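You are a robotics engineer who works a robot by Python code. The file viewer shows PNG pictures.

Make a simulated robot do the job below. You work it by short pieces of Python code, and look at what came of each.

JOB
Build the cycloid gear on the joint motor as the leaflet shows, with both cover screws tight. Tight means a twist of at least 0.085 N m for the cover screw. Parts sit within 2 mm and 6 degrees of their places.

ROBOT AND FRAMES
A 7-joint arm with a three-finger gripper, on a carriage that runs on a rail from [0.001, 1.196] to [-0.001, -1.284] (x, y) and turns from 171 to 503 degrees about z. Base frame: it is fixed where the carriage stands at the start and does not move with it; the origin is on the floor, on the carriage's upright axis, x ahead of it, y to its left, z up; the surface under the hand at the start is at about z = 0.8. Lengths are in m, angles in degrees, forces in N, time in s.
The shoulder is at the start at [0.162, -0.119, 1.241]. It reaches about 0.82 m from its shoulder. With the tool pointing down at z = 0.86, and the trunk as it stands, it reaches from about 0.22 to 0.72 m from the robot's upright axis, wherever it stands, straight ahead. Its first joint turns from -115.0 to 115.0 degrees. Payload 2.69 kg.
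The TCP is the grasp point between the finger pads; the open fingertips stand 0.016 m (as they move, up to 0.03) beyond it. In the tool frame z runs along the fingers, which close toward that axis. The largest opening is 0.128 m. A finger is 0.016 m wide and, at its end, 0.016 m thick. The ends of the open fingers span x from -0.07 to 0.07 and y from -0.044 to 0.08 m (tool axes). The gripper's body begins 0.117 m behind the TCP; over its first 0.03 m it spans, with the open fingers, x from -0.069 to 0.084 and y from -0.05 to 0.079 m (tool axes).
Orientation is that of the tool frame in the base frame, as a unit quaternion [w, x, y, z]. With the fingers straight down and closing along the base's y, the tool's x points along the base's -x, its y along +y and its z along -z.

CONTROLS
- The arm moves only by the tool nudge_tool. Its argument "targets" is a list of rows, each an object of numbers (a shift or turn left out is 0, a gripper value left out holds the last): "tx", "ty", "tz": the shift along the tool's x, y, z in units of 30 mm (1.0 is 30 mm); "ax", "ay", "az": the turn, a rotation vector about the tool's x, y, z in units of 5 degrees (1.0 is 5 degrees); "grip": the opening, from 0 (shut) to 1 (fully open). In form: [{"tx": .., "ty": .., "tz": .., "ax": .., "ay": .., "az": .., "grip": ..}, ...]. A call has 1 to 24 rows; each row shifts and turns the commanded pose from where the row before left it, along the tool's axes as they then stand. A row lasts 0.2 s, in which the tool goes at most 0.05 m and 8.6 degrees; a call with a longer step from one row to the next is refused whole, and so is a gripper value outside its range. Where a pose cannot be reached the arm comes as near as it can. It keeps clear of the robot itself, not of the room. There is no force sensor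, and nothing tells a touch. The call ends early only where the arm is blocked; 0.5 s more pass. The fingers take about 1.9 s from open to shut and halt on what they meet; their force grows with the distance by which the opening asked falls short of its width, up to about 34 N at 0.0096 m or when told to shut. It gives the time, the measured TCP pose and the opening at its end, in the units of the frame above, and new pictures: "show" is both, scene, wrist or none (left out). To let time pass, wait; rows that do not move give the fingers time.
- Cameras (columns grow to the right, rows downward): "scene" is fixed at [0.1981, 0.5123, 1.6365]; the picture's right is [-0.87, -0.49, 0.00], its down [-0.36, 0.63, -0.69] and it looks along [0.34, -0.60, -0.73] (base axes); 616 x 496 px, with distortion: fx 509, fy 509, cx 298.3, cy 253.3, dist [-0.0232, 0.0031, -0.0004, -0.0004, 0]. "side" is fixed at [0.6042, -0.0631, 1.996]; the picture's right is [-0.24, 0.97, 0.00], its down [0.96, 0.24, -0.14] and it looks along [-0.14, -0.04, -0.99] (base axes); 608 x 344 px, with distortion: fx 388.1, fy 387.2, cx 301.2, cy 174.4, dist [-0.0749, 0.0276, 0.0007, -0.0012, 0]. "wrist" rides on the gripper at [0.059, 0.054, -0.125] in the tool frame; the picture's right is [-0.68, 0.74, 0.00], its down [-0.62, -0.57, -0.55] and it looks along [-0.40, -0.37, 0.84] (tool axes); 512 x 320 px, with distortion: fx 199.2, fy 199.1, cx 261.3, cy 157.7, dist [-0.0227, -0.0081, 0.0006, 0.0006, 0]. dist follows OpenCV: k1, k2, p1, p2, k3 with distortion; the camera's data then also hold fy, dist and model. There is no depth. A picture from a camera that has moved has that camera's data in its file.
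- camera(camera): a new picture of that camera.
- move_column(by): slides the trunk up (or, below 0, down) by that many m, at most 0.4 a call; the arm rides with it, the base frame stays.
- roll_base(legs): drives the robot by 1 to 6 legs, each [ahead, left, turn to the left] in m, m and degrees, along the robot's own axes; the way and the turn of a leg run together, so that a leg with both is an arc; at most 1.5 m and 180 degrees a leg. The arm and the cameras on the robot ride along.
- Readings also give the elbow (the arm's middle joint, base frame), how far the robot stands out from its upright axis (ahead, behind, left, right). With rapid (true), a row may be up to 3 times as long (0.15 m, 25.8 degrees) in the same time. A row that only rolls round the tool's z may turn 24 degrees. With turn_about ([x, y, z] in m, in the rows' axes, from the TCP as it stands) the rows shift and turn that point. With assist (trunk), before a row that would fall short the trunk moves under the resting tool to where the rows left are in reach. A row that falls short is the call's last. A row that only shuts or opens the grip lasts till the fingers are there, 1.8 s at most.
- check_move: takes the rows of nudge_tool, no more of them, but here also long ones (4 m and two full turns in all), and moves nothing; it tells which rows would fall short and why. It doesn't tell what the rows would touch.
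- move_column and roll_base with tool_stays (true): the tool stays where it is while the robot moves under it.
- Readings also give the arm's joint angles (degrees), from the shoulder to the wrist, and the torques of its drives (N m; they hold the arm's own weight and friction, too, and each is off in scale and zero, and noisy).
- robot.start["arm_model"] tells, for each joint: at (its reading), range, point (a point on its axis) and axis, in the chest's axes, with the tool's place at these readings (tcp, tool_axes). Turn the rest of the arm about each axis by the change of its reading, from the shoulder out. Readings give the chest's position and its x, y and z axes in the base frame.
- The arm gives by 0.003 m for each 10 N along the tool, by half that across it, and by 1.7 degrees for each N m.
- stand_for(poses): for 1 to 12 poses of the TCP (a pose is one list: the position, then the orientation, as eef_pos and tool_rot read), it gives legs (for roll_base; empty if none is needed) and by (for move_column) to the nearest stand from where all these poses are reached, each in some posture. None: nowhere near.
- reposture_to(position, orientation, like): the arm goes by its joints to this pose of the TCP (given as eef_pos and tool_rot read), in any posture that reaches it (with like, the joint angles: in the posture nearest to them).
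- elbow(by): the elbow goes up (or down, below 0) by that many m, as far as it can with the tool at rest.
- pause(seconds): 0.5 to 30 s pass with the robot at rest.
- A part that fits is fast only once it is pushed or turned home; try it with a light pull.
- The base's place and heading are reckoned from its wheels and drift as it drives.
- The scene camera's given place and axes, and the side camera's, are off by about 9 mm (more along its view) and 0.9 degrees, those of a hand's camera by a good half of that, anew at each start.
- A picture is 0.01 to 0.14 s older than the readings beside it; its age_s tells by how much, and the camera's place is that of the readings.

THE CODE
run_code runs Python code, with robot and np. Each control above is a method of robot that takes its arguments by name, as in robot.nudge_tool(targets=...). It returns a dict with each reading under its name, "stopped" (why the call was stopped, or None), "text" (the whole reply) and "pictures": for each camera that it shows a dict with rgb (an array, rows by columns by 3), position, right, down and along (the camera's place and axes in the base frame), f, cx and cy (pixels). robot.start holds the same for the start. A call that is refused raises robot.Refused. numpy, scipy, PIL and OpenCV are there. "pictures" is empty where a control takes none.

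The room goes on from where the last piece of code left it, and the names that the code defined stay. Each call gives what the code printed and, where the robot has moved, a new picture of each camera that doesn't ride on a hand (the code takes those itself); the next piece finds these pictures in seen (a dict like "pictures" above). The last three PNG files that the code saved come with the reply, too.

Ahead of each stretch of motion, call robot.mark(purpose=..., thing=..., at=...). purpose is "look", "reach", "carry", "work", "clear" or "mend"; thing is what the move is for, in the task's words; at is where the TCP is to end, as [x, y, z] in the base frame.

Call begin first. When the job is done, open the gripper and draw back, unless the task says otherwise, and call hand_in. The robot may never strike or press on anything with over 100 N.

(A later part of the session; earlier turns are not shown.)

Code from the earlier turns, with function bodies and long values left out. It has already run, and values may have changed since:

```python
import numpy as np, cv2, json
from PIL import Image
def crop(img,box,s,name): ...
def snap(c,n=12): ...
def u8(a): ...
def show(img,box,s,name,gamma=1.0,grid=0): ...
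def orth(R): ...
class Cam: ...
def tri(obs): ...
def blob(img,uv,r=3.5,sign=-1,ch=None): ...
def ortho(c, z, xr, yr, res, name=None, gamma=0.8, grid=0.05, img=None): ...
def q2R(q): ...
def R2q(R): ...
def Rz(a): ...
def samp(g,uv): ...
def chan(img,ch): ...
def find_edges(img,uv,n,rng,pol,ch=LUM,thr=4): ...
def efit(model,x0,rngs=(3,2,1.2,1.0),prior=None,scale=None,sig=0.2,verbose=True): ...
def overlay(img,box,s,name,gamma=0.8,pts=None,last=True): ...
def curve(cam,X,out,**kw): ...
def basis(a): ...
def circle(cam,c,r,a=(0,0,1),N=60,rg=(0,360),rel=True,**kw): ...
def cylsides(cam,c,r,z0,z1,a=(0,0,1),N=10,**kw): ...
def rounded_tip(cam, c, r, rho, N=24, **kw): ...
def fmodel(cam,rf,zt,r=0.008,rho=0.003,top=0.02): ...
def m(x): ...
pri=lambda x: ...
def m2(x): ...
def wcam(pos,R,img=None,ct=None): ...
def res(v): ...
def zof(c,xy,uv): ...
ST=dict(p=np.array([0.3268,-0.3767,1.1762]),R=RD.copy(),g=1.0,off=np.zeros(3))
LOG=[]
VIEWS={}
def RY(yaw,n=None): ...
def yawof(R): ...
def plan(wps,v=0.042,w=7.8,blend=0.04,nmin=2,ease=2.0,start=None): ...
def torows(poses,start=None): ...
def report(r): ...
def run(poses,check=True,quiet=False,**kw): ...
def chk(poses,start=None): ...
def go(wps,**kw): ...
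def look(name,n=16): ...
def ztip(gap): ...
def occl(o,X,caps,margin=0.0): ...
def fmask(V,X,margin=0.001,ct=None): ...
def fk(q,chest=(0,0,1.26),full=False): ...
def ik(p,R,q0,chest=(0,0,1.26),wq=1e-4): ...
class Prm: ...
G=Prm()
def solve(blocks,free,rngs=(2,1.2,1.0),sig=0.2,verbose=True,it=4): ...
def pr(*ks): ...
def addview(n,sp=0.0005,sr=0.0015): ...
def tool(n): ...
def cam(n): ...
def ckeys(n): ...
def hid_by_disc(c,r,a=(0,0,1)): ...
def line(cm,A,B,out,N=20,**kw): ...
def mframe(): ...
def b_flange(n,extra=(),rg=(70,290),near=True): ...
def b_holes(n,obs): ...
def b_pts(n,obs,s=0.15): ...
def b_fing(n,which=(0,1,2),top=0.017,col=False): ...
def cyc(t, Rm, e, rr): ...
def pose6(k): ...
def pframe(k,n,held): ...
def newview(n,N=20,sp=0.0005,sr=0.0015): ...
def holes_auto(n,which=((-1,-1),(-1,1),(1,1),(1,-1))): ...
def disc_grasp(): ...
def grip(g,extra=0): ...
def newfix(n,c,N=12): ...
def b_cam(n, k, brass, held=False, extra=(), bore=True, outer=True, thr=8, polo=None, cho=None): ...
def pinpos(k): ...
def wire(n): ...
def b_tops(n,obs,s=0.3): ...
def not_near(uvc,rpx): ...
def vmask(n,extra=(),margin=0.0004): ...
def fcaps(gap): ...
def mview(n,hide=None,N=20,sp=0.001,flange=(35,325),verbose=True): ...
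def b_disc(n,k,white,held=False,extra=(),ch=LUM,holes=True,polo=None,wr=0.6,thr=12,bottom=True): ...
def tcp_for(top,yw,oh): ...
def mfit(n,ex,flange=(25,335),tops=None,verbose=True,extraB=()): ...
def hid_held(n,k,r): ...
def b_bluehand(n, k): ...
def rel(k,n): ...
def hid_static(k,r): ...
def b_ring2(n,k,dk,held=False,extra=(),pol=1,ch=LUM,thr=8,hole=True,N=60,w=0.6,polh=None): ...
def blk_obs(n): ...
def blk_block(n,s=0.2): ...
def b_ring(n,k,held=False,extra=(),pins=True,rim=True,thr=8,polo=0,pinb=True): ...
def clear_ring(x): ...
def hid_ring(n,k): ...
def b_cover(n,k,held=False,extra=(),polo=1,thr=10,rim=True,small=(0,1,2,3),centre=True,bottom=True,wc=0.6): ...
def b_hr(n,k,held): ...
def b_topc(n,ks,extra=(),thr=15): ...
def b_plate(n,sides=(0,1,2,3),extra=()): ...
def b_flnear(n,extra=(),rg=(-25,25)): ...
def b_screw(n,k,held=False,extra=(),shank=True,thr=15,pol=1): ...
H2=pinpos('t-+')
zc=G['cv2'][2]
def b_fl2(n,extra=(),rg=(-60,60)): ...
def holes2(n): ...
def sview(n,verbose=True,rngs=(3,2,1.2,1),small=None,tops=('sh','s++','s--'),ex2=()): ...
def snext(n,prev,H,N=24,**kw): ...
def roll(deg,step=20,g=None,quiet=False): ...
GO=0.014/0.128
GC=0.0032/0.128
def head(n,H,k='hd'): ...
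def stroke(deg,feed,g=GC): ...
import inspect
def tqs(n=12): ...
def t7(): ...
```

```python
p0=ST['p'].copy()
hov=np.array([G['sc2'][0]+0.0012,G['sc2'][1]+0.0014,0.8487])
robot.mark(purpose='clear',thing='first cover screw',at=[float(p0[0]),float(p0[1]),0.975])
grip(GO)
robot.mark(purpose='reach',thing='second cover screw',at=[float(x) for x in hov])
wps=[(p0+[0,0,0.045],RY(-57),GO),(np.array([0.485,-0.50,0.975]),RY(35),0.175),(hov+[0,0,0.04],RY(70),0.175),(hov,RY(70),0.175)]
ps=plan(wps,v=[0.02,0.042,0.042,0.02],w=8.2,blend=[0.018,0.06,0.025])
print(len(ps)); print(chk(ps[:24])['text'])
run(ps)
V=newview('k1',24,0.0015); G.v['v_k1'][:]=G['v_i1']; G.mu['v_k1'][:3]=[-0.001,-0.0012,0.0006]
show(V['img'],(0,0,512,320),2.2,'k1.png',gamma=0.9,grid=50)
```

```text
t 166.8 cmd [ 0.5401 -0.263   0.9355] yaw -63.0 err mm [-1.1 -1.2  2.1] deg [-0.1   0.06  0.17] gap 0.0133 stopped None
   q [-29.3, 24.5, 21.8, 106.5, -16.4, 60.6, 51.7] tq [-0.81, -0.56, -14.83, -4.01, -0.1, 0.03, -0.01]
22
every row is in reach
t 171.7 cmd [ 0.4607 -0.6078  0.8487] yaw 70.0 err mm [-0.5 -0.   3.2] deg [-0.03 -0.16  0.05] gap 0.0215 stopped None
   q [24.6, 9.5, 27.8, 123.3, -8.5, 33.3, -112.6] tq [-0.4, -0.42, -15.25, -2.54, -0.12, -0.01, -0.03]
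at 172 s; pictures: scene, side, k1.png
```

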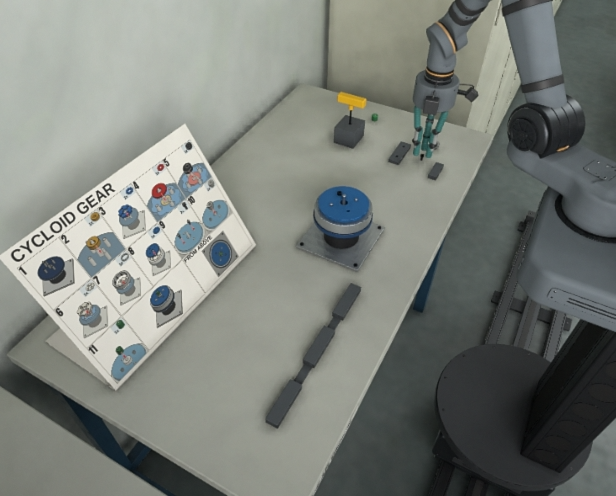

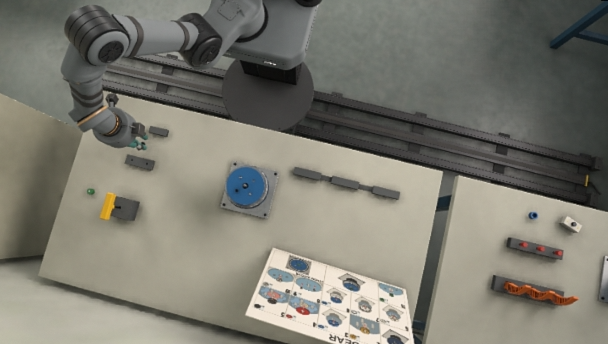

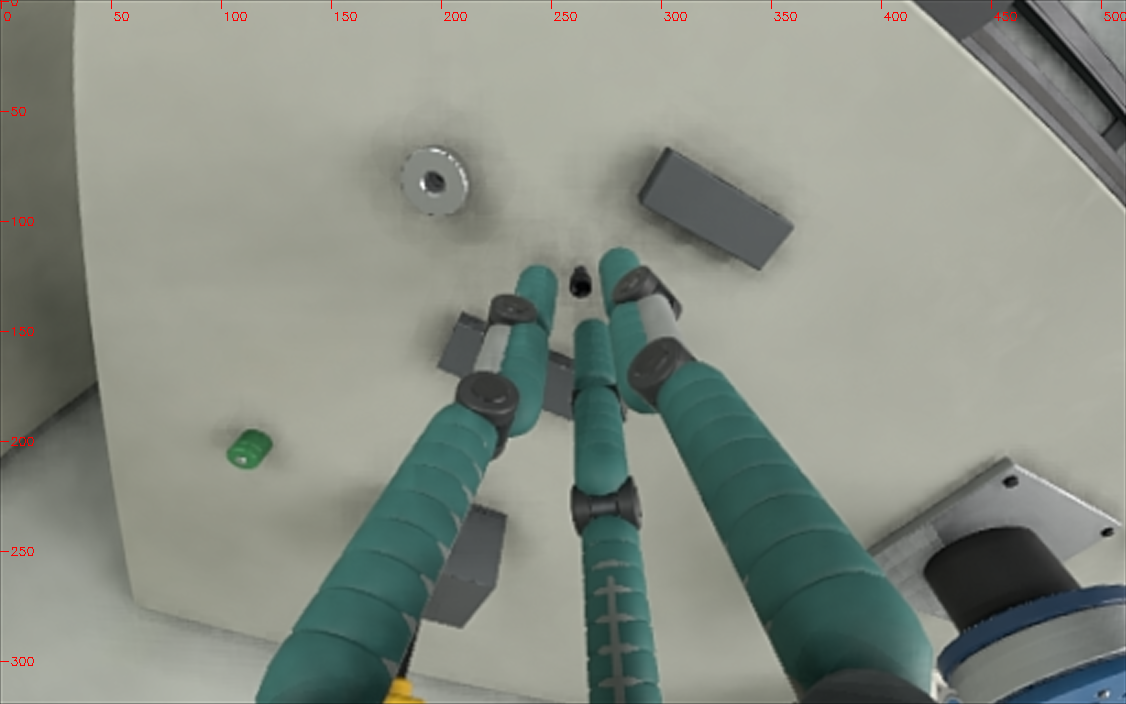

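```python
for k in ['i1','i2','i4','j3','k1']:
    print(k,'reading-cmd',np.round((np.array(VIEWS[k]['r']['eef_pos'])-VIEWS[k]['p'])*1000,1),'fit',np.round(G['v_'+k][:3]*1000,1))
n='k1'
G.add('sc2b',G['sc2'].copy(),[.0006,.0006,.0003])
h=holes2(n); print(h)
def Bs():
    L=[b_screw(n,'sc2b')]
    if h: L.append(b_holes(n,h))
    return L
solve(Bs(),['v_'+n,'sc2b'],rngs=(4,3,2,1.2,1)); pr('v_'+n); pr('sc2b')
print('screw - tool mm',np.round((G['sc2b']-tool(n)[0])*1000,2))
overlay(V['img'],(240,105,290,150),16,'k1b.png')
```

```text
i1 reading-cmd [-1.2  0.4  3.3] fit [-1.6 -1.6  0.9]
i2 reading-cmd [-1.1 -0.3  2. ] fit [-1.6 -1.7  0.4]
i4 reading-cmd [-1.7 -0.5  2.1] fit [-0.7 -0.9  0.8]
j3 reading-cmd [-1.3 -1.1  2. ] fit [-1.1 -0.9  0.8]
k1 reading-cmd [-0.5 -0.   3.2] fit [-1.6 -1.6  0.9]
{(-1, -1): array([458.6551, 218.4014])}
blocks n:med px 49:0.12 2:0.02
   v_k1 [-1.51 -0.5   0.52  0.76 -0.17  0.11] +- [0.39 0.59 0.51 1.32 1.49 1.2 ]
   sc2b [ 459.49 -609.1   815.26] +- [0.38 0.53 0.29]
screw - tool mm [  0.33  -0.81 -33.96]
at 172 s; pictures: k1b.png
```

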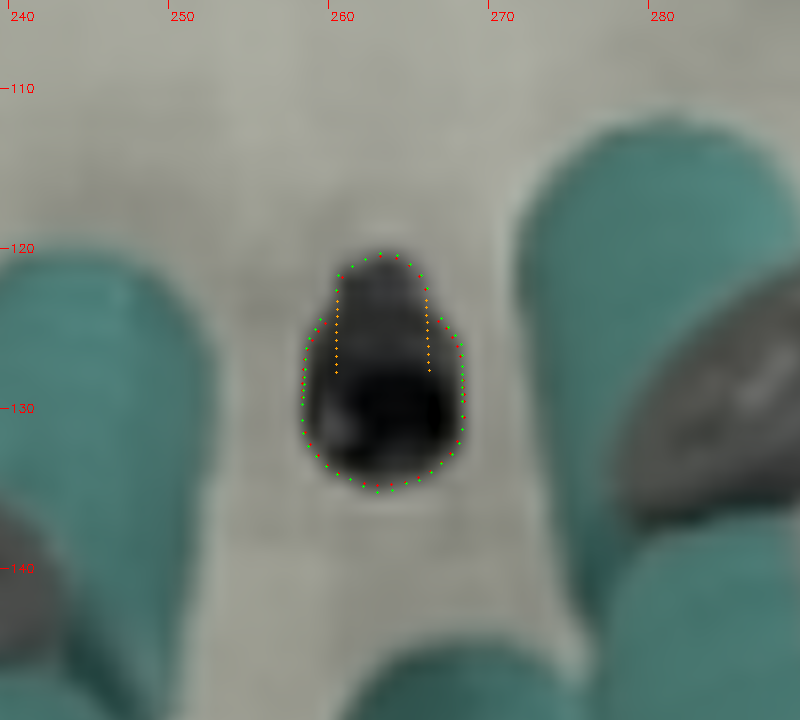

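```python
p1=ST['p']+[0.0003,-0.0008,-0.0106]
robot.mark(purpose='reach',thing='second cover screw',at=[float(x) for x in p1])
go([(p1,None,0.135)],v=0.005,ease=1.0)
n='k2'; V=newview(n,24,0.0007); G.v['v_k2'][:]=G['v_k1']; G.mu['v_k2'][:]=G['v_k1']; G.mu['v_k2'][2]-=0.0003; G.sd['v_k2'][2]=0.0003
solve([b_screw(n,'sc2b')],['v_'+n],rngs=(3,2,1.2,1)); pr('v_'+n)
d=(G['sc2b']-tool(n)[0])*1000; print('screw - tool mm',np.round(d,2))
a=overlay(V['img'],(240,110,290,155),10,None)
if np.hypot(d[0],d[1])<0.8:
    grip(GC)
    V3=newview('k3',24,0.0001); G.v['v_k3'][:]=G['v_k2']
    b=show(V3['img'],(240,110,290,155),10,None,gamma=0.8)
    a=np.hstack([a,b,show(VIEWS['i3']['img'],(240,110,290,155),10,None,gamma=0.8)])
Image.fromarray(a).save('k2.png')
```

```text
t 172.7 cmd [ 0.461  -0.6086  0.8381] yaw 70.0 err mm [ 1.1 -0.6  3.9] deg [-0.12 -0.23  0.21] gap 0.0177 stopped None
   q [24.5, 9.6, 29.7, 123.3, -7.9, 31.0, -112.1] tq [-0.37, -0.54, -15.12, -2.58, -0.08, -0.1, -0.05]
blocks n:med px 39:0.11
   v_k2 [-0.94 -0.5   0.21  0.84 -0.31  0.11] +- [0.15 0.1  0.29 1.49 1.49 1.5 ]
screw - tool mm [ -0.54  -0.01 -23.04]
t 173.5 cmd [ 0.461  -0.6086  0.8381] yaw 70.0 err mm [ 1.1 -0.6  3.9] deg [-0.12 -0.23  0.21] gap 0.0095 stopped None
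   q [24.5, 9.6, 29.7, 123.3, -7.9, 31.0, -112.1] tq [-0.22, -0.72, -14.97, -2.7, -0.1, 0.03, -0.03]
at 174 s; pictures: scene, side, k2.png
```

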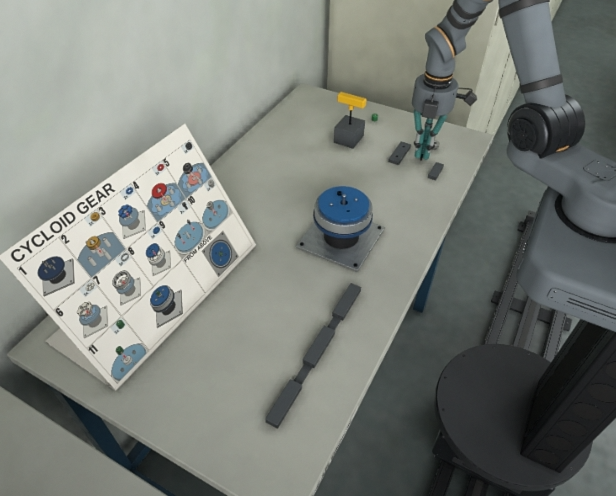

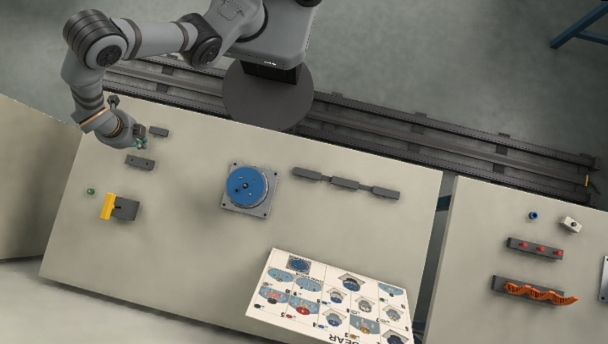

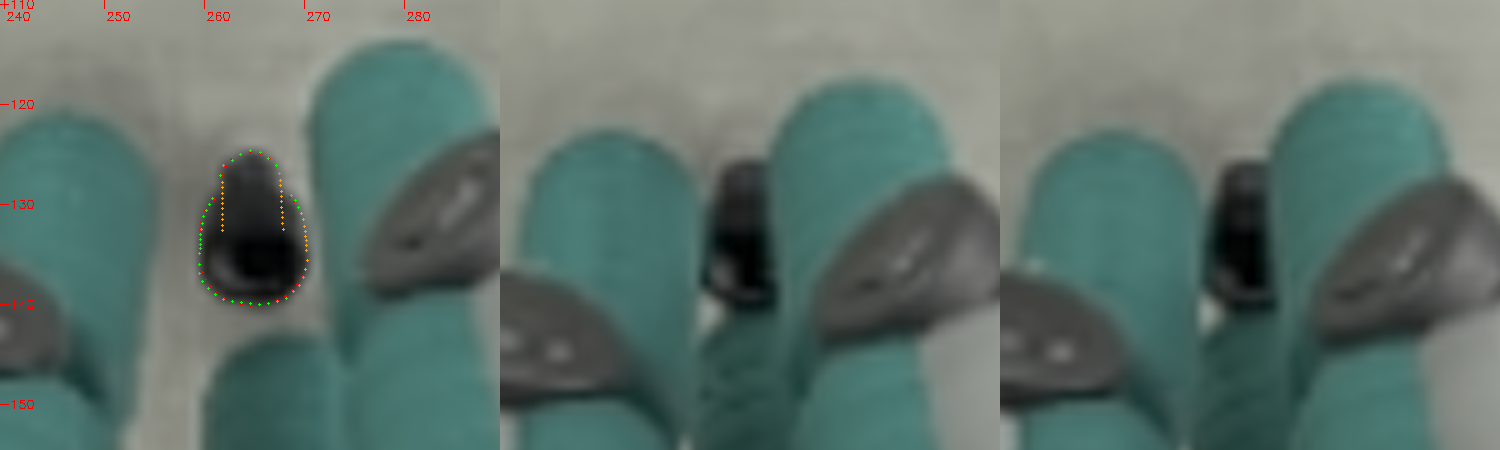

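```python
p0=ST['p'].copy()
hov=np.array([H2[0]+0.0009,H2[1]+0.0008,zc+0.0435-0.0007])
robot.mark(purpose='carry',thing='second cover screw',at=[float(hov[0]),float(hov[1]),float(hov[2]-0.013)])
wps=[(p0+[0,0,0.05],RY(74),None),(np.array([0.478,-0.42,0.975]),RY(125),None),(np.array([hov[0],hov[1],0.975]),RY(160),None),(hov,RY(160),None)]
ps=plan(wps,v=[0.025,0.042,0.042,0.014],w=8.2,blend=[0.03,0.07,0.018])
print(len(ps)); print(chk(ps[:24])['text'])
run(ps)
V=snext('k4','j3',H2)
show(V['img'],(150,30,380,230),4.5,'k4.png',gamma=0.8)
```

```text
17
every row is in reach
t 177.3 cmd [ 0.5014 -0.2241  0.9495] yaw 160.0 err mm [-0.5  0.8  1.9] deg [-0.25 -0.07  0.08] gap 0.0095 stopped None
   q [-4.3, -20.9, 15.3, 113.2, -16.4, 60.1, -150.6] tq [0.55, -0.37, -13.76, -3.59, -0.02, -0.16, -0.04]
blocks n:med px 64:0.25 52:0.25 0:0.00 25:0.50 2:0.03
   v_k4 [-0.39  0.27 -0.   -0.43 -0.49  0.78] +- [0.09 0.1  0.18 1.03 1.02 1.21]
tool-hole [ 0.51  1.07 42.8 ]
at 177 s; pictures: scene, side, k4.png
```

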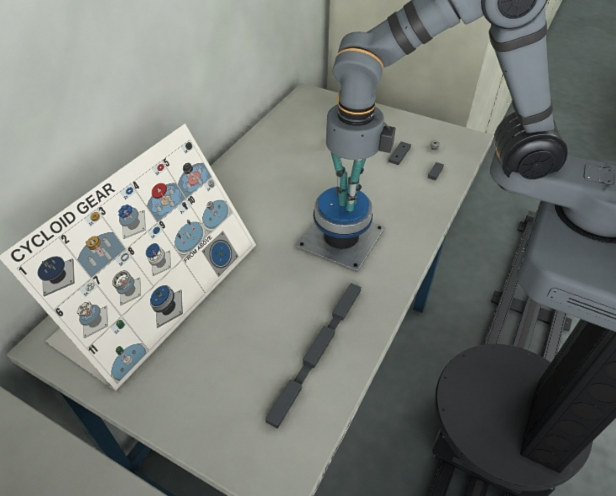

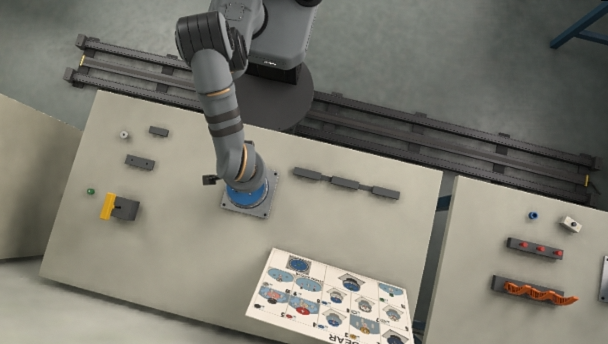

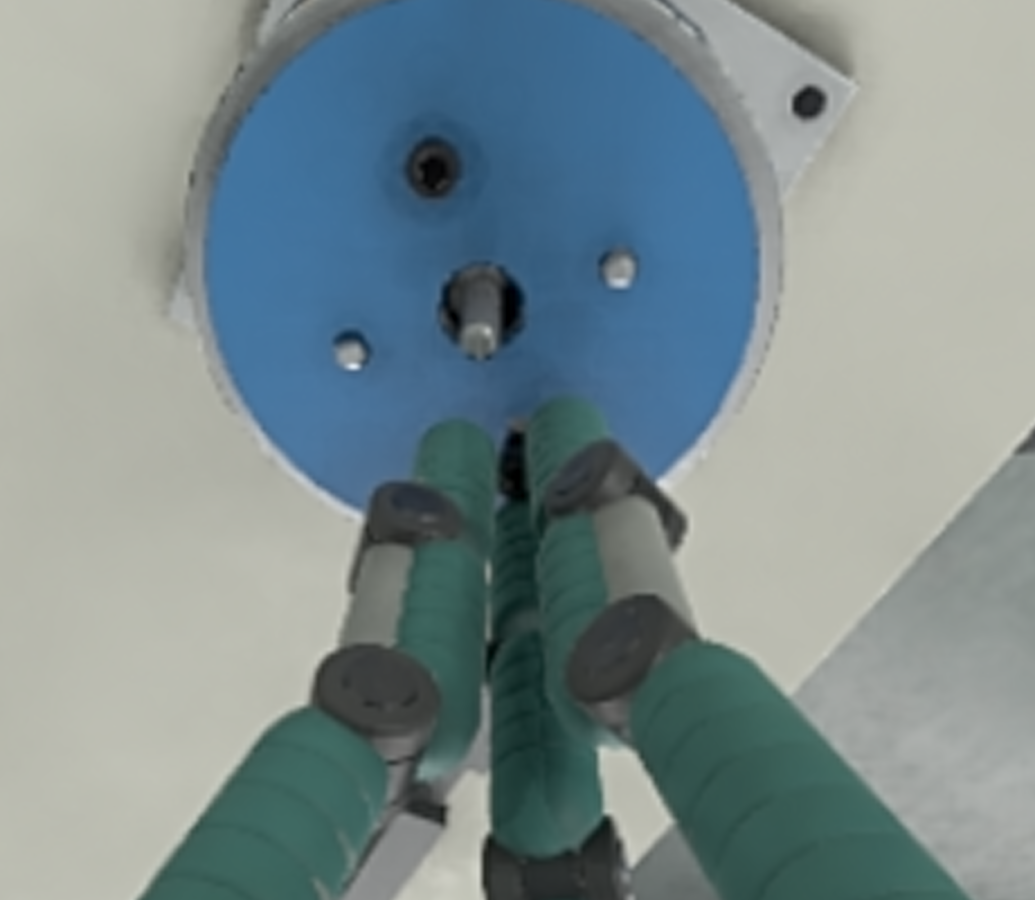

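```python
go([(ST['p']+[-0.0005,-0.0011,-0.0015],None,None)],v=0.003,ease=0.5)
V=snext('k5','k4',H2)
show(V['img'],(235,100,295,160),12,'k5.png',gamma=0.7)
```

```text
t 177.9 cmd [ 0.5009 -0.2252  0.948 ] yaw 160.0 err mm [-0.6  1.   1. ] deg [-0.15 -0.21  0.08] gap 0.0095 stopped None
   q [-4.3, -21.0, 15.2, 113.6, -16.2, 59.6, -150.5] tq [0.35, -0.66, -13.09, -3.66, -0.08, -0.1, -0.05]
blocks n:med px 68:0.27 54:0.16 0:0.00 24:0.46 2:0.10
   v_k5 [-0.44  0.53  0.76  0.98 -1.73  0.35] +- [0.09 0.1  0.19 1.02 1.02 1.19]
tool-hole [-0.04  0.23 42.06]
at 178 s; pictures: scene, side, k5.png
```

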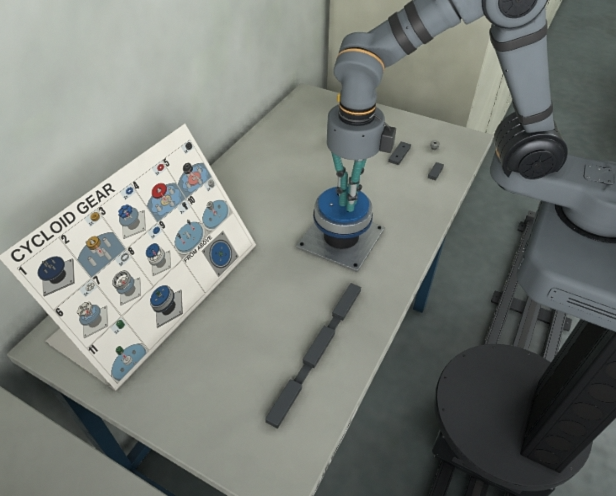

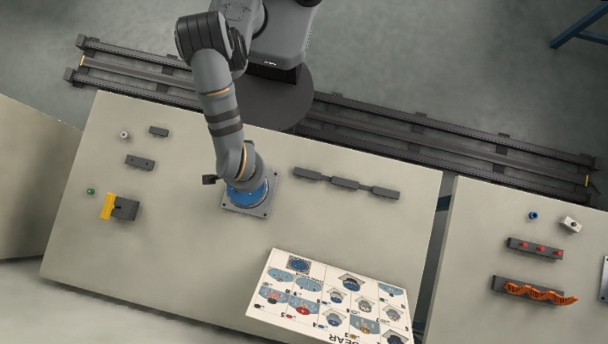

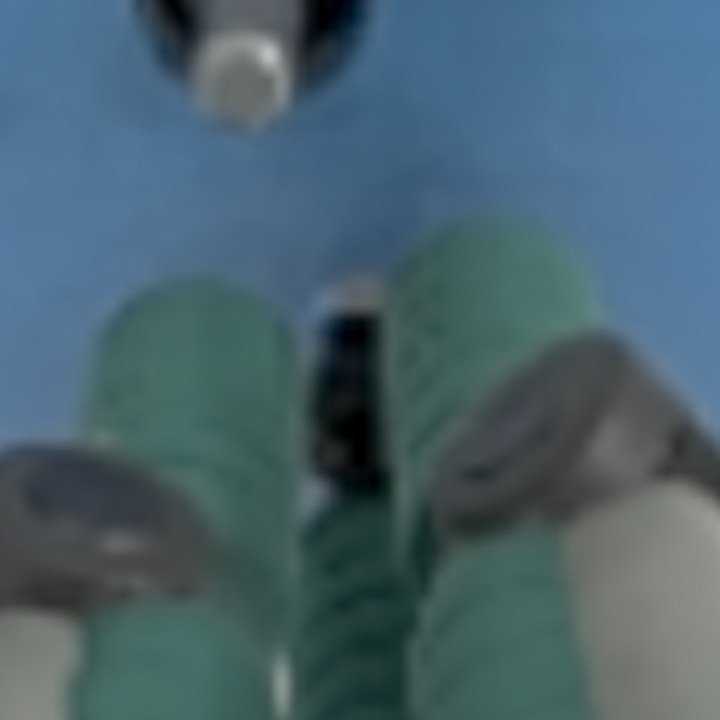

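```python
go([(np.array([ST['p'][0],ST['p'][1]-0.0002,0.9367]),None,None)],v=0.003,ease=1.0)
V=snext('k6','k5',H2)
a=show(V['img'],(235,105,295,160),9,None,gamma=0.7); b=show(VIEWS['i5']['img'],(235,105,295,160),9,None,gamma=0.7)
Image.fromarray(np.hstack([a,b])).save('k6.png')
```

```text
t 179.2 cmd [ 0.5009 -0.2254  0.9367] yaw 160.0 err mm [-1.6  0.6  3.9] deg [-0.08 -0.45  0.08] gap 0.0095 stopped None
   q [-4.1, -21.1, 16.2, 114.8, -15.4, 56.9, -149.7] tq [-0.18, -0.53, -10.92, -2.71, -0.06, 0.04, -0.02]
blocks n:med px 67:0.25 58:0.28 0:0.00 23:0.40 2:0.15
   v_k6 [-0.33  0.3   2.67  1.72 -1.15 -0.48] +- [0.08 0.1  0.16 1.01 1.03 1.17]
tool-hole [ 0.07 -0.2  32.62]
at 179 s; pictures: scene, side, k6.png
```

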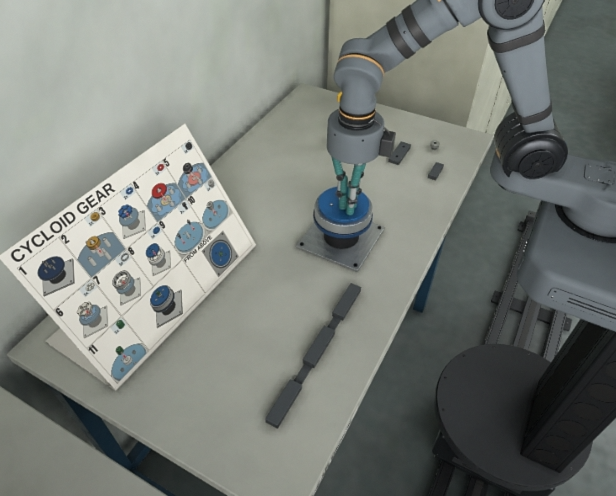

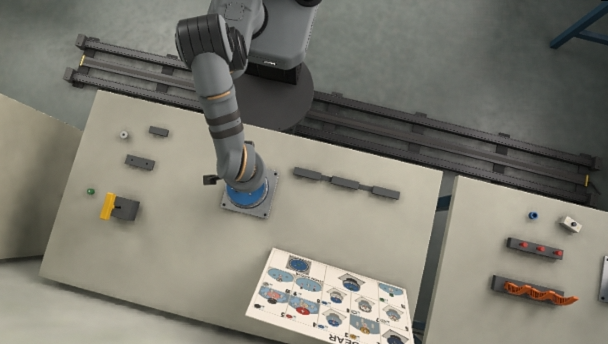

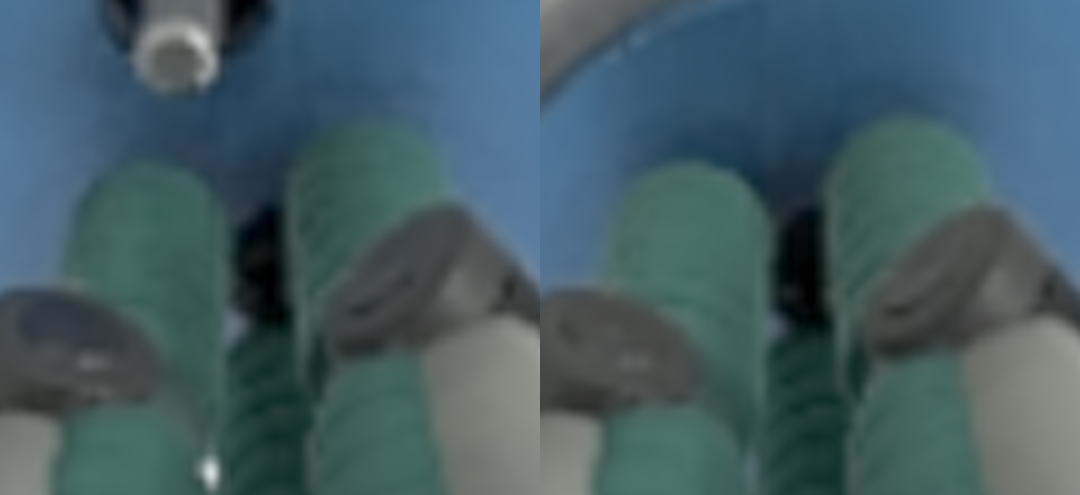

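```python
robot.mark(purpose='work',thing='second cover screw',at=[float(x) for x in ST['p']])
roll(330,step=21)
V=snext('k7','k5',H2)
show(V['img'],(215,85,315,175),8,'k7.png',gamma=0.7)
```

```text
t 183.1 cmd [ 0.5009 -0.2254  0.9367] yaw -170.0 err mm [-1.3  1.2  3. ] deg [-0.08 -0.35 -0.13] gap 0.0091 stopped None
   q [-49.1, 44.9, 20.6, 108.0, -16.1, 59.8, 158.5] tq [0.62, -0.17, -13.57, -3.46, -0.41, -0.25, -0.07]
blocks n:med px 84:0.27 54:0.23 0:0.00 21:0.68 2:0.07
   v_k7 [-0.3   0.41  1.78 -0.67 -0.99 -1.55] +- [0.08 0.07 0.15 0.99 1.   1.18]
tool-hole [ 0.1  -0.09 31.74]
at 183 s; pictures: scene, side, k7.png
```

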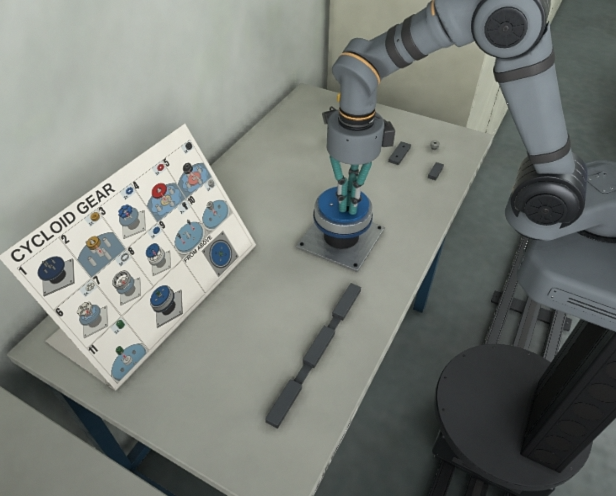

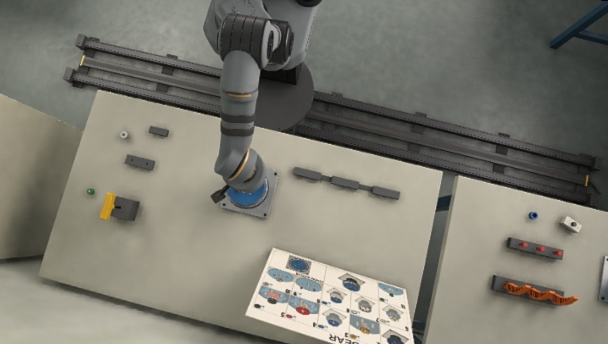

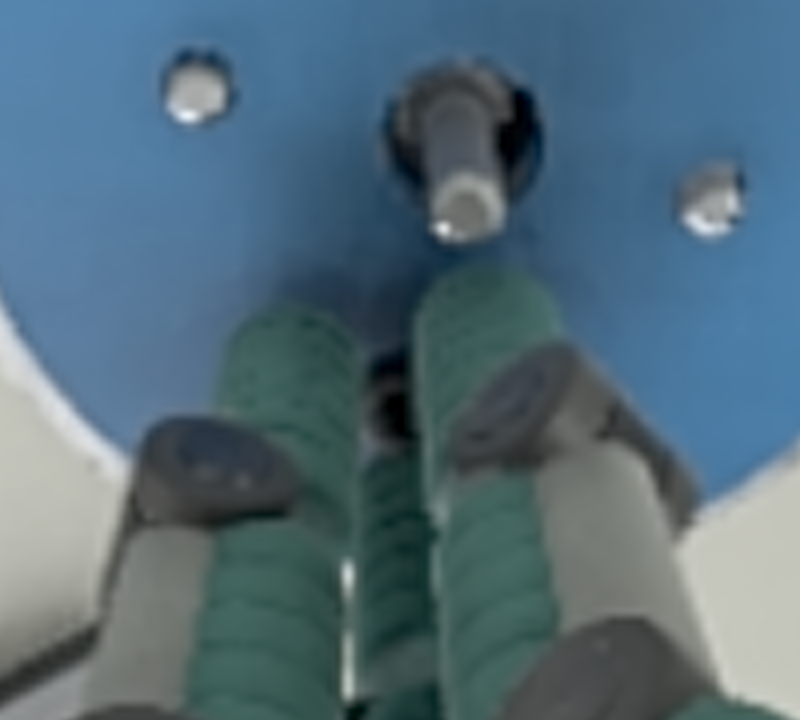

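```python
grip(GO); roll(-338,step=22)
V=snext('k8','k5',H2)
stroke(338,0.0005)
V=snext('k9','k7',H2)
assert abs(t7()+0.037)<0.09
grip(GO); roll(-338,step=22)
V=snext('k10','k8',H2)
stroke(338,0.0005)
V=snext('k11','k9',H2)
ims=[]
for k in ['k8','k10']:
    head(k,H2); c=cam(k).proj(np.array([[H2[0],H2[1],zc]]))[0]
    ims.append(show(VIEWS[k]['img'],(c[0]-12,c[1]-10,c[0]+12,c[1]+20),12,None,gamma=0.55))
Image.fromarray(np.hstack(ims)).save('k10.png')
```

```text
t 183.8 cmd [ 0.5009 -0.2254  0.9367] yaw -170.0 err mm [-0.7 -0.6  2.1] deg [-0.13  0.22 -0.13] gap 0.0137 stopped None
   q [-49.0, 44.6, 21.0, 107.7, -16.5, 60.3, 158.8] tq [-0.35, -0.45, -15.15, -3.64, -0.14, -0.16, -0.01]
t 188.0 cmd [ 0.5009 -0.2254  0.9367] yaw 168.0 err mm [-0.5 -0.6  2.6] deg [-0.23  0.02  0.29] gap 0.0137 stopped None
   q [-2.7, -23.1, 16.8, 114.4, -15.5, 57.0, -157.2] tq [0.37, -0.3, -13.31, -3.9, -0.05, 0.04, 0.01]
blocks n:med px 75:0.31 54:0.16 0:0.00 27:0.32 2:0.06
   v_k8 [-0.51  0.    1.15 -1.37 -0.72  0.82] +- [0.07 0.09 0.16 0.97 0.98 1.13]
tool-hole [-0.11 -0.5  31.1 ]
t 193.5 cmd [ 0.5009 -0.2254  0.9362] yaw -170.0 err mm [-0.8 -0.   2.5] deg [ 0.33  0.14 -0.02] gap 0.01 stopped None
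   q [-48.8, 44.7, 20.9, 107.9, -15.7, 60.0, 157.9] tq [2.04, 0.26, -14.79, -4.24, -0.48, -0.48, -0.01]
blocks n:med px 85:0.34 60:0.27 0:0.00 24:0.53 2:0.14
   v_k9 [-0.5   0.47 -0.08  1.51  2.02  1.63] +- [0.08 0.07 0.15 0.99 1.   1.17]
tool-hole [-0.1  -0.03 29.37]
t 194.0 cmd [ 0.5009 -0.2254  0.9362] yaw -170.0 err mm [ 0.7 -0.6  0.8] deg [-0.1  -0.12 -0.24] gap 0.0143 stopped None
   q [-49.0, 44.8, 20.9, 108.0, -16.2, 59.7, 158.7] tq [-0.03, -0.66, -15.27, -3.51, -0.09, -0.07, -0.12]
t 198.0 cmd [ 0.5009 -0.2254  0.9362] yaw 168.0 err mm [-0.7  1.3  2.4] deg [-0.11  0.01  0.41] gap 0.0135 stopped None
   q [-2.1, -24.1, 17.0, 114.0, -15.5, 57.3, -157.3] tq [0.3, -0.69, -13.46, -3.94, -0.11, 0.04, -0.04]
blocks n:med px 65:0.30 60:0.13 0:0.00 27:0.14 2:0.07
   v_k10 [ 0.5   0.07  1.52 -0.86 -0.27  0.92] +- [0.07 0.09 0.16 0.95 0.94 1.1 ]
tool-hole [ 0.9  -0.43 30.97]
t 203.6 cmd [ 0.5009 -0.2254  0.9357] yaw -170.0 err mm [-0.1  0.8  1.3] deg [ 0.09  0.24 -0.02] gap 0.0094 stopped None
   q [-48.5, 44.2, 20.9, 107.8, -15.9, 60.2, 158.0] tq [2.06, 0.67, -15.25, -3.78, -0.47, -0.59, -0.07]
blocks n:med px 83:0.18 60:0.40 0:0.00 24:0.48 2:0.29
   v_k11 [-0.39  0.57  0.12  0.13  3.75  1.77] +- [0.08 0.07 0.14 1.01 1.02 1.18]
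tool-hole [ 0.01  0.07 29.08]
blocks n:med px 30:0.15
head top above cover [-0.16 -0.12  7.41]
blocks n:med px 32:0.30
head top above cover [0.14 0.05 7.16]
at 204 s; pictures: scene, side, k10.png
```

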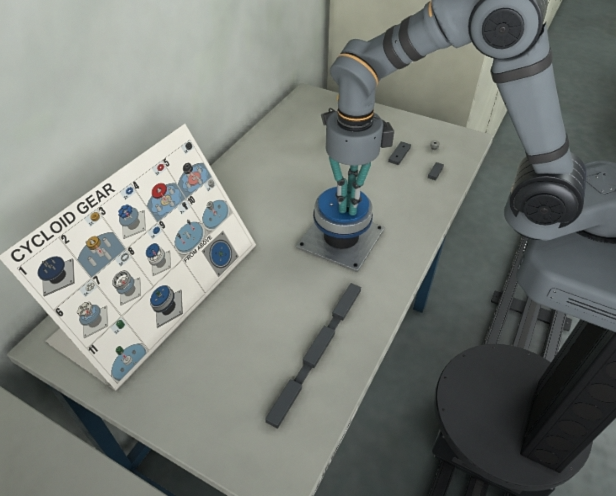

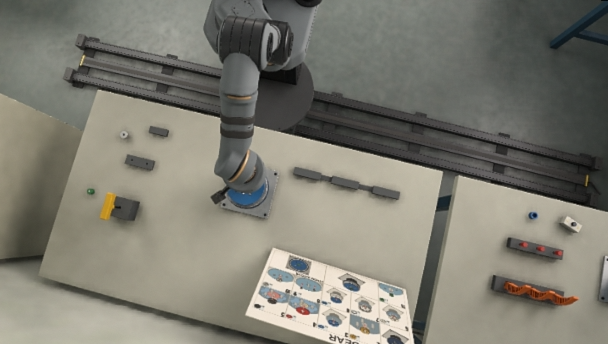

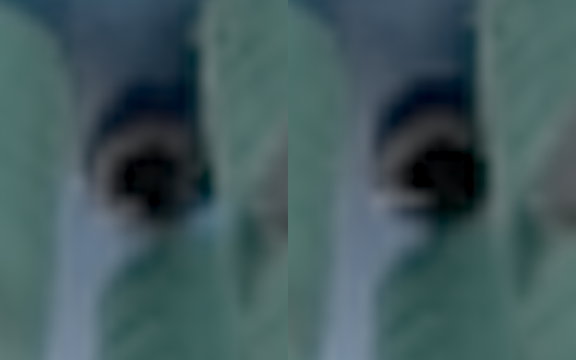

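```python
run([(ST['p']+[0,0,0.0005],ST['R'],GO)]); roll(-338,step=22)
V=snext('k12','k10',H2); head('k12',H2)
stroke(220,0)
if abs(t7()+0.037)<0.08: roll(118,step=21)
V=snext('k13','k11',H2)
```

```text
t 204.3 cmd [ 0.5009 -0.2254  0.9362] yaw -170.0 err mm [0.2 0.1 1.4] deg [-0.34 -0.03  0.1 ] gap 0.0133 stopped None
   q [-48.8, 44.3, 20.8, 107.9, -16.4, 60.0, 158.7] tq [0.28, -0.35, -14.74, -3.53, -0.07, -0.15, -0.08]
t 208.3 cmd [ 0.5009 -0.2254  0.9362] yaw 168.0 err mm [-0.  -0.1  1.9] deg [-0.23  0.02  0.29] gap 0.0133 stopped None
   q [-2.9, -22.9, 17.0, 114.4, -15.5, 57.0, -157.3] tq [0.21, -0.57, -13.34, -3.76, -0.09, 0.07, -0.06]
blocks n:med px 65:0.23 57:0.15 0:0.00 26:0.33 2:0.08
   v_k12 [-0.17 -0.46  1.21 -2.    0.54  0.94] +- [0.08 0.09 0.16 0.97 0.96 1.14]
tool-hole [ 0.23 -0.96 30.67]
blocks n:med px 32:0.15
head top above cover [-0.02 -0.05  5.95]
t 212.0 cmd [ 0.5009 -0.2254  0.9362] yaw -52.0 err mm [-0.1  0.6  1.8] deg [ 0.2   0.41 -0.36] gap 0.01 stopped None
   q [-33.8, 23.7, 17.2, 113.8, -15.1, 57.6, 47.0] tq [1.35, 0.25, -15.12, -4.77, -0.42, -0.6, -0.01]
t 213.9 cmd [ 0.5009 -0.2254  0.9362] yaw -170.0 err mm [-0.9  0.2  1.4] deg [ 0.    0.   -0.24] gap 0.01 stopped None
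   q [-49.1, 44.8, 21.0, 107.8, -16.1, 60.0, 158.5] tq [1.66, 0.73, -16.39, -4.74, -0.59, -0.81, -0.04]
blocks n:med px 84:0.33 60:0.18 0:0.00 24:0.46 2:0.18
   v_k13 [-0.38  0.57 -0.51 -1.23  2.27  0.35] +- [0.08 0.06 0.15 0.98 1.   1.15]
tool-hole [ 0.02  0.07 28.95]
at 214 s; pictures: scene, side
```

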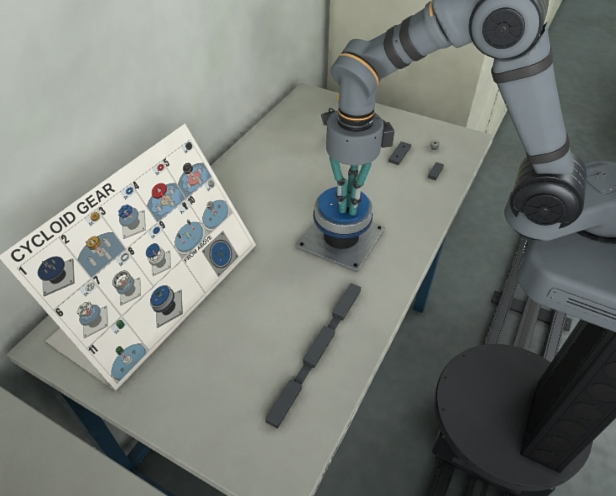

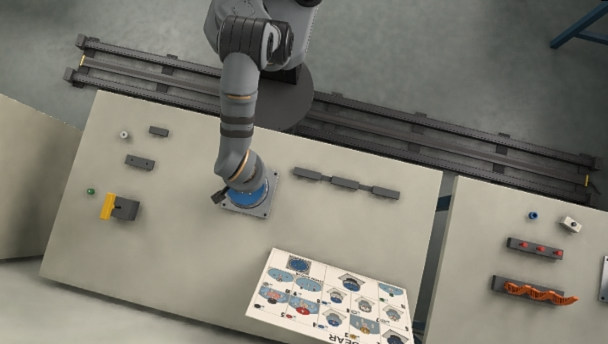

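```python
grip(GO); roll(-310,step=22)
V=snext('k14','k12',H2); head('k14',H2)
dz=tool('k14')[0][2]-zc-0.0297
print('dz',dz)
run([(ST['p']-[0,0,float(np.clip(dz,0,0.0008))],ST['R'],0.0)])
for a in (130,70,60,50):
    roll(a,step=20)
    print('twist',t7()+0.037)
    if t7()+0.037>0.09: break
V=snext('k15','k13',H2)
show(V['img'],(200,70,330,190),7,'k15.png',gamma=0.7)
```

```text
t 214.6 cmd [ 0.5009 -0.2254  0.9362] yaw -170.0 err mm [-0.2 -0.7  0.9] deg [ 0.    0.   -0.13] gap 0.0141 stopped None
   q [-48.9, 44.8, 21.0, 107.8, -16.2, 60.0, 158.3] tq [-0.44, -0.52, -14.67, -3.79, -0.06, -0.12, -0.11]
t 218.4 cmd [ 0.5009 -0.2254  0.9362] yaw 140.0 err mm [ 0.7 -0.   2. ] deg [-0.04 -0.11 -0.13] gap 0.0141 stopped None
   q [-6.3, -17.6, 16.2, 115.2, -15.2, 56.7, -131.0] tq [-1.12, -0.96, -13.81, -3.58, -0.14, 0.0, -0.07]
blocks n:med px 55:0.21 58:0.18 8:0.23 35:0.32 4:0.14
   v_k14 [ 0.04 -0.27  0.89  0.5  -0.19 -1.91] +- [0.07 0.09 0.16 0.84 0.78 0.8 ]
tool-hole [ 0.44 -0.77 30.35]
blocks n:med px 36:0.16
head top above cover [ 0.02 -0.04  5.58]
dz 0.0006516724137617981
t 219.2 cmd [ 0.5009 -0.2254  0.9355] yaw 140.0 err mm [0.4 0.5 2.4] deg [ 0.11 -0.04  0.01] gap 0.009 stopped None
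   q [-6.3, -17.6, 16.2, 115.3, -15.0, 56.5, -131.2] tq [1.39, 0.3, -12.37, -3.55, -0.56, -0.05, -0.03]
t 221.4 cmd [ 0.5009 -0.2254  0.9355] yaw 10.0 err mm [-0.4  0.3  3. ] deg [0.09 0.24 0.1 ] gap 0.0082 stopped None
   q [-25.0, 10.5, 16.0, 115.9, -14.9, 56.5, -10.6] tq [1.86, 0.93, -13.8, -3.62, -0.56, -0.51, 0.12]
twist 0.157
blocks n:med px 32:0.25 6:0.13 36:0.30 24:0.15 4:0.09
   v_k15 [-0.98  0.68  0.79 -0.17  0.35  1.78] +- [0.14 0.14 0.22 1.1  1.16 0.94]
tool-hole [-0.58  0.18 29.6 ]
at 221 s; pictures: scene, side, k15.png
```

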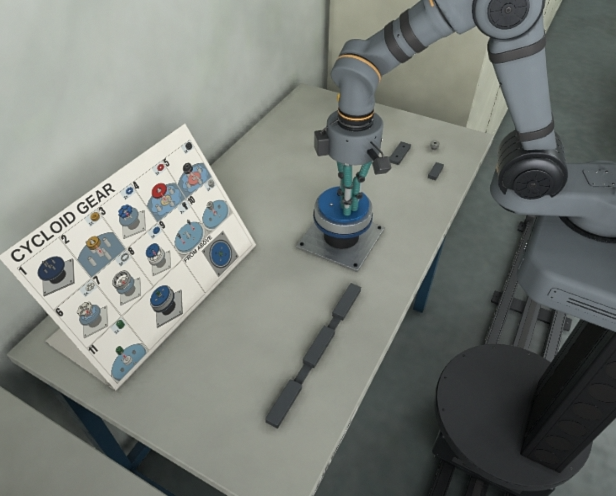

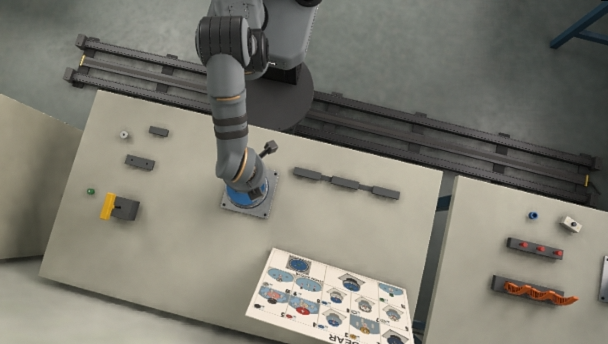

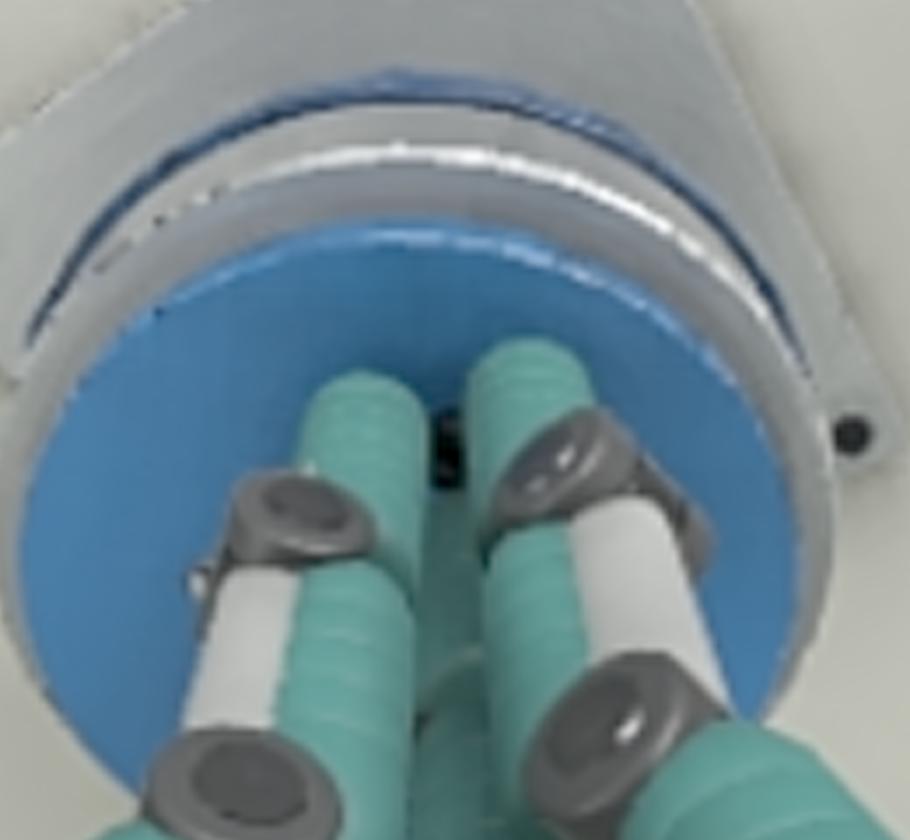

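```python
roll(26,step=13)
print('twist',t7()+0.037)
# look at the bush and the cap in the pictures already taken
ims=[]
for k,P in (('k1','p_grey'),('k2','p_grey'),('e1','p_grey'),('c7','p_grey')):
    c=cam(k).proj(G[P][None])[0]; s=0.022*199/np.linalg.norm(cam(k).p-G[P])*1.15
    ims.append(cv2.resize(show(VIEWS[k]['img'],(c[0]-s,c[1]-s,c[0]+s,c[1]+s),180/s,None),(360,360))); print(k,c,s)
r1=np.hstack(ims); ims=[]
for k,P in (('k1','p_green'),('k2','p_green'),('i1','p_green'),('i2','p_green')):
    c=cam(k).proj(G[P][None])[0]; s=0.022*199/np.linalg.norm(cam(k).p-G[P])*1.3
    ims.append(cv2.resize(show(VIEWS[k]['img'],(c[0]-s,c[1]-s,c[0]+s,c[1]+s),180/s,None,gamma=0.8),(360,360))); print(k,c,s)
Image.fromarray(np.vstack([r1,np.hstack(ims)])).save('parts.png')
```

```text
t 222.1 cmd [ 0.5009 -0.2254  0.9355] yaw -16.0 err mm [-0.4  0.3  3. ] deg [0.06 0.45 0.37] gap 0.009 stopped None
   q [-28.4, 15.8, 16.4, 115.3, -14.8, 56.8, 13.2] tq [2.81, 1.0, -13.52, -4.31, -0.45, -0.35, 0.19]
twist 0.227
k1 [193.5574  81.4292] 27.50687688200457
k2 [190.8476  84.1289] 29.189344855791784
e1 [ 23.8067 183.2499] 14.130824265478134
c7 [199.2403 251.9737] 8.531369061360454
k1 [112.6604 204.5355] 17.76987809601226
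k2 [108.1032 210.8544] 18.15246355220623
i1 [75.6342 94.7962] 22.96265664591163
i2 [65.1551 96.9833] 23.752873220304
at 222 s; pictures: scene, side, parts.png
```

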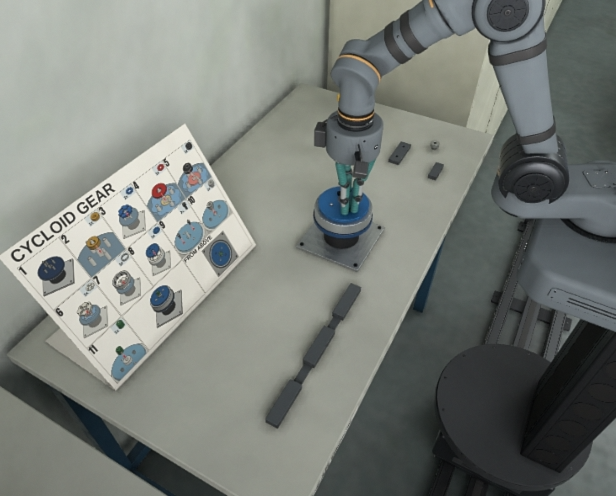

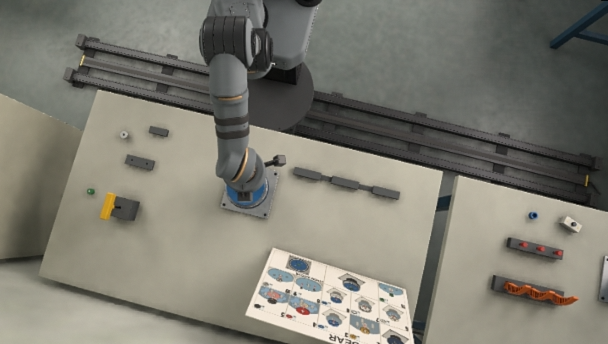

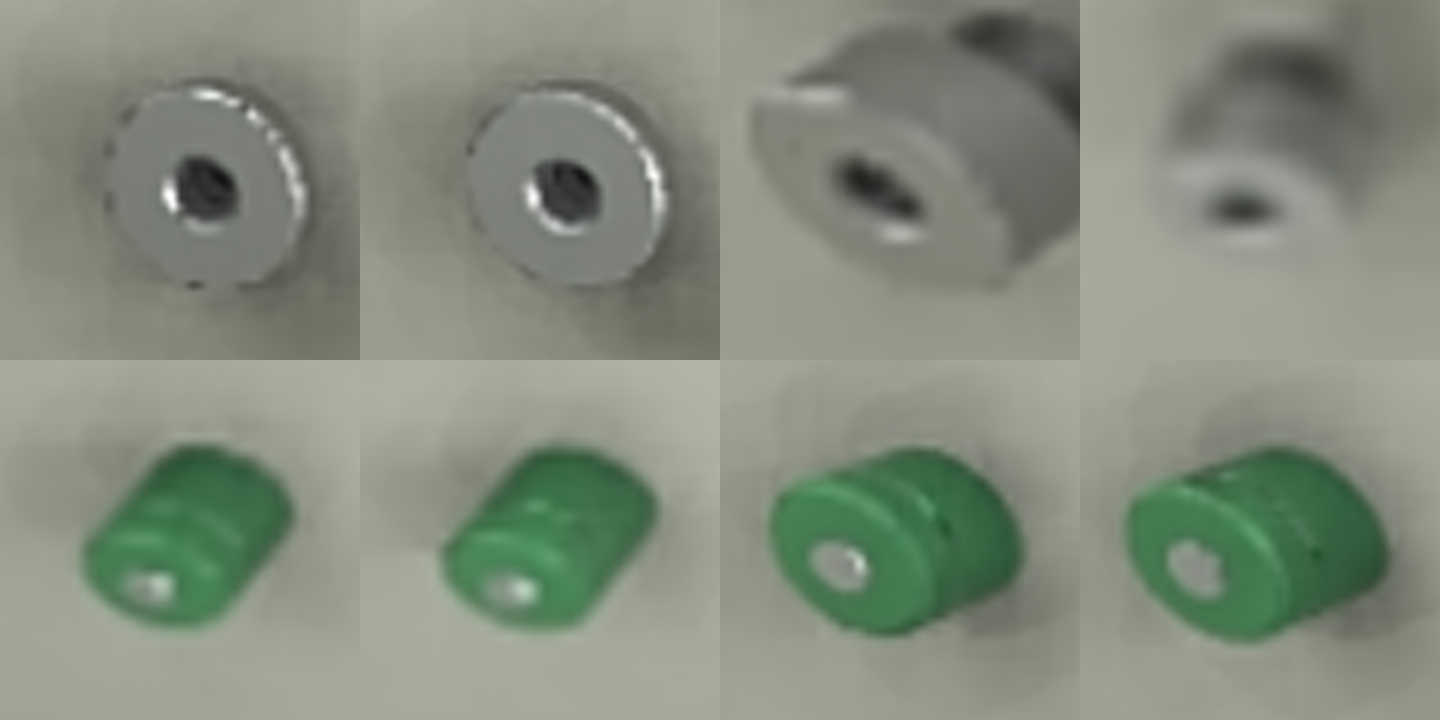

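```python
print(G['wa0'], G['wad'], G.sd['wa0'])
o=tri([(cam('k1'),np.array([197.3,82.6])),(cam('k2'),np.array([195.2,85.4])),(cam('e1'),np.array([22.2,184.2])),(cam('c7'),np.array([198.4,253.4]))]); print('bush top',o)
oc=tri([(cam('k1'),np.array([109.6,209.2])),(cam('k2'),np.array([105.0,215.7])),(cam('i1'),np.array([67.8,98.0])),(cam('i2'),np.array([56.6,100.6]))]); print('cap top',oc)
ims=[]
for k in ('e1','c7','d0','b3','d1','e2','e3','c1','b2'):
    c=cam(k).proj((o-[0,0,0.01])[None])[0]; dd=(o-cam(k).p)
    print(k,c,dd@cam(k).R[2])
    if dd@cam(k).R[2]>0 and 0<c[0]<512 and 0<c[1]<320:
        s=0.022*199/np.linalg.norm(dd)*1.8
        ims.append(cv2.resize(show(VIEWS[k]['img'],(c[0]-s,c[1]-s,c[0]+s,c[1]+s),180/s,None),(360,360)))
Image.fromarray(np.hstack(ims[:4])).save('bush.png')
```

```text
[ 0.6824 -0.493   0.801  -0.     -0.      0.    ] [0.0213 0.003  0.0062] [0.01   0.01   0.005  0.0001 0.0001 0.0001]
bush top [ 0.4474 -0.6762  0.8155]
cap top [ 0.6453 -0.7296  0.8133]
e1 [ 28.9192 178.9909] 0.21459498467266264
c7 [199.3392 249.218 ] 0.5063251001934005
d0 [198.9866 249.3657] 0.5075650831164947
b3 [313.0012 255.8665] 0.5072144563221589
d1 [ -7.2155 156.0169] 0.18874486671453777
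e2 [ 19.0602 184.5498] 0.20421191812923212
e3 [496.2202 155.2238] 0.3350128994564801
c1 [493.0179 285.3806] 0.3345050067669536
b2 [-13.7497 265.8873] 0.3222200557346741
at 222 s; pictures: bush.png
```

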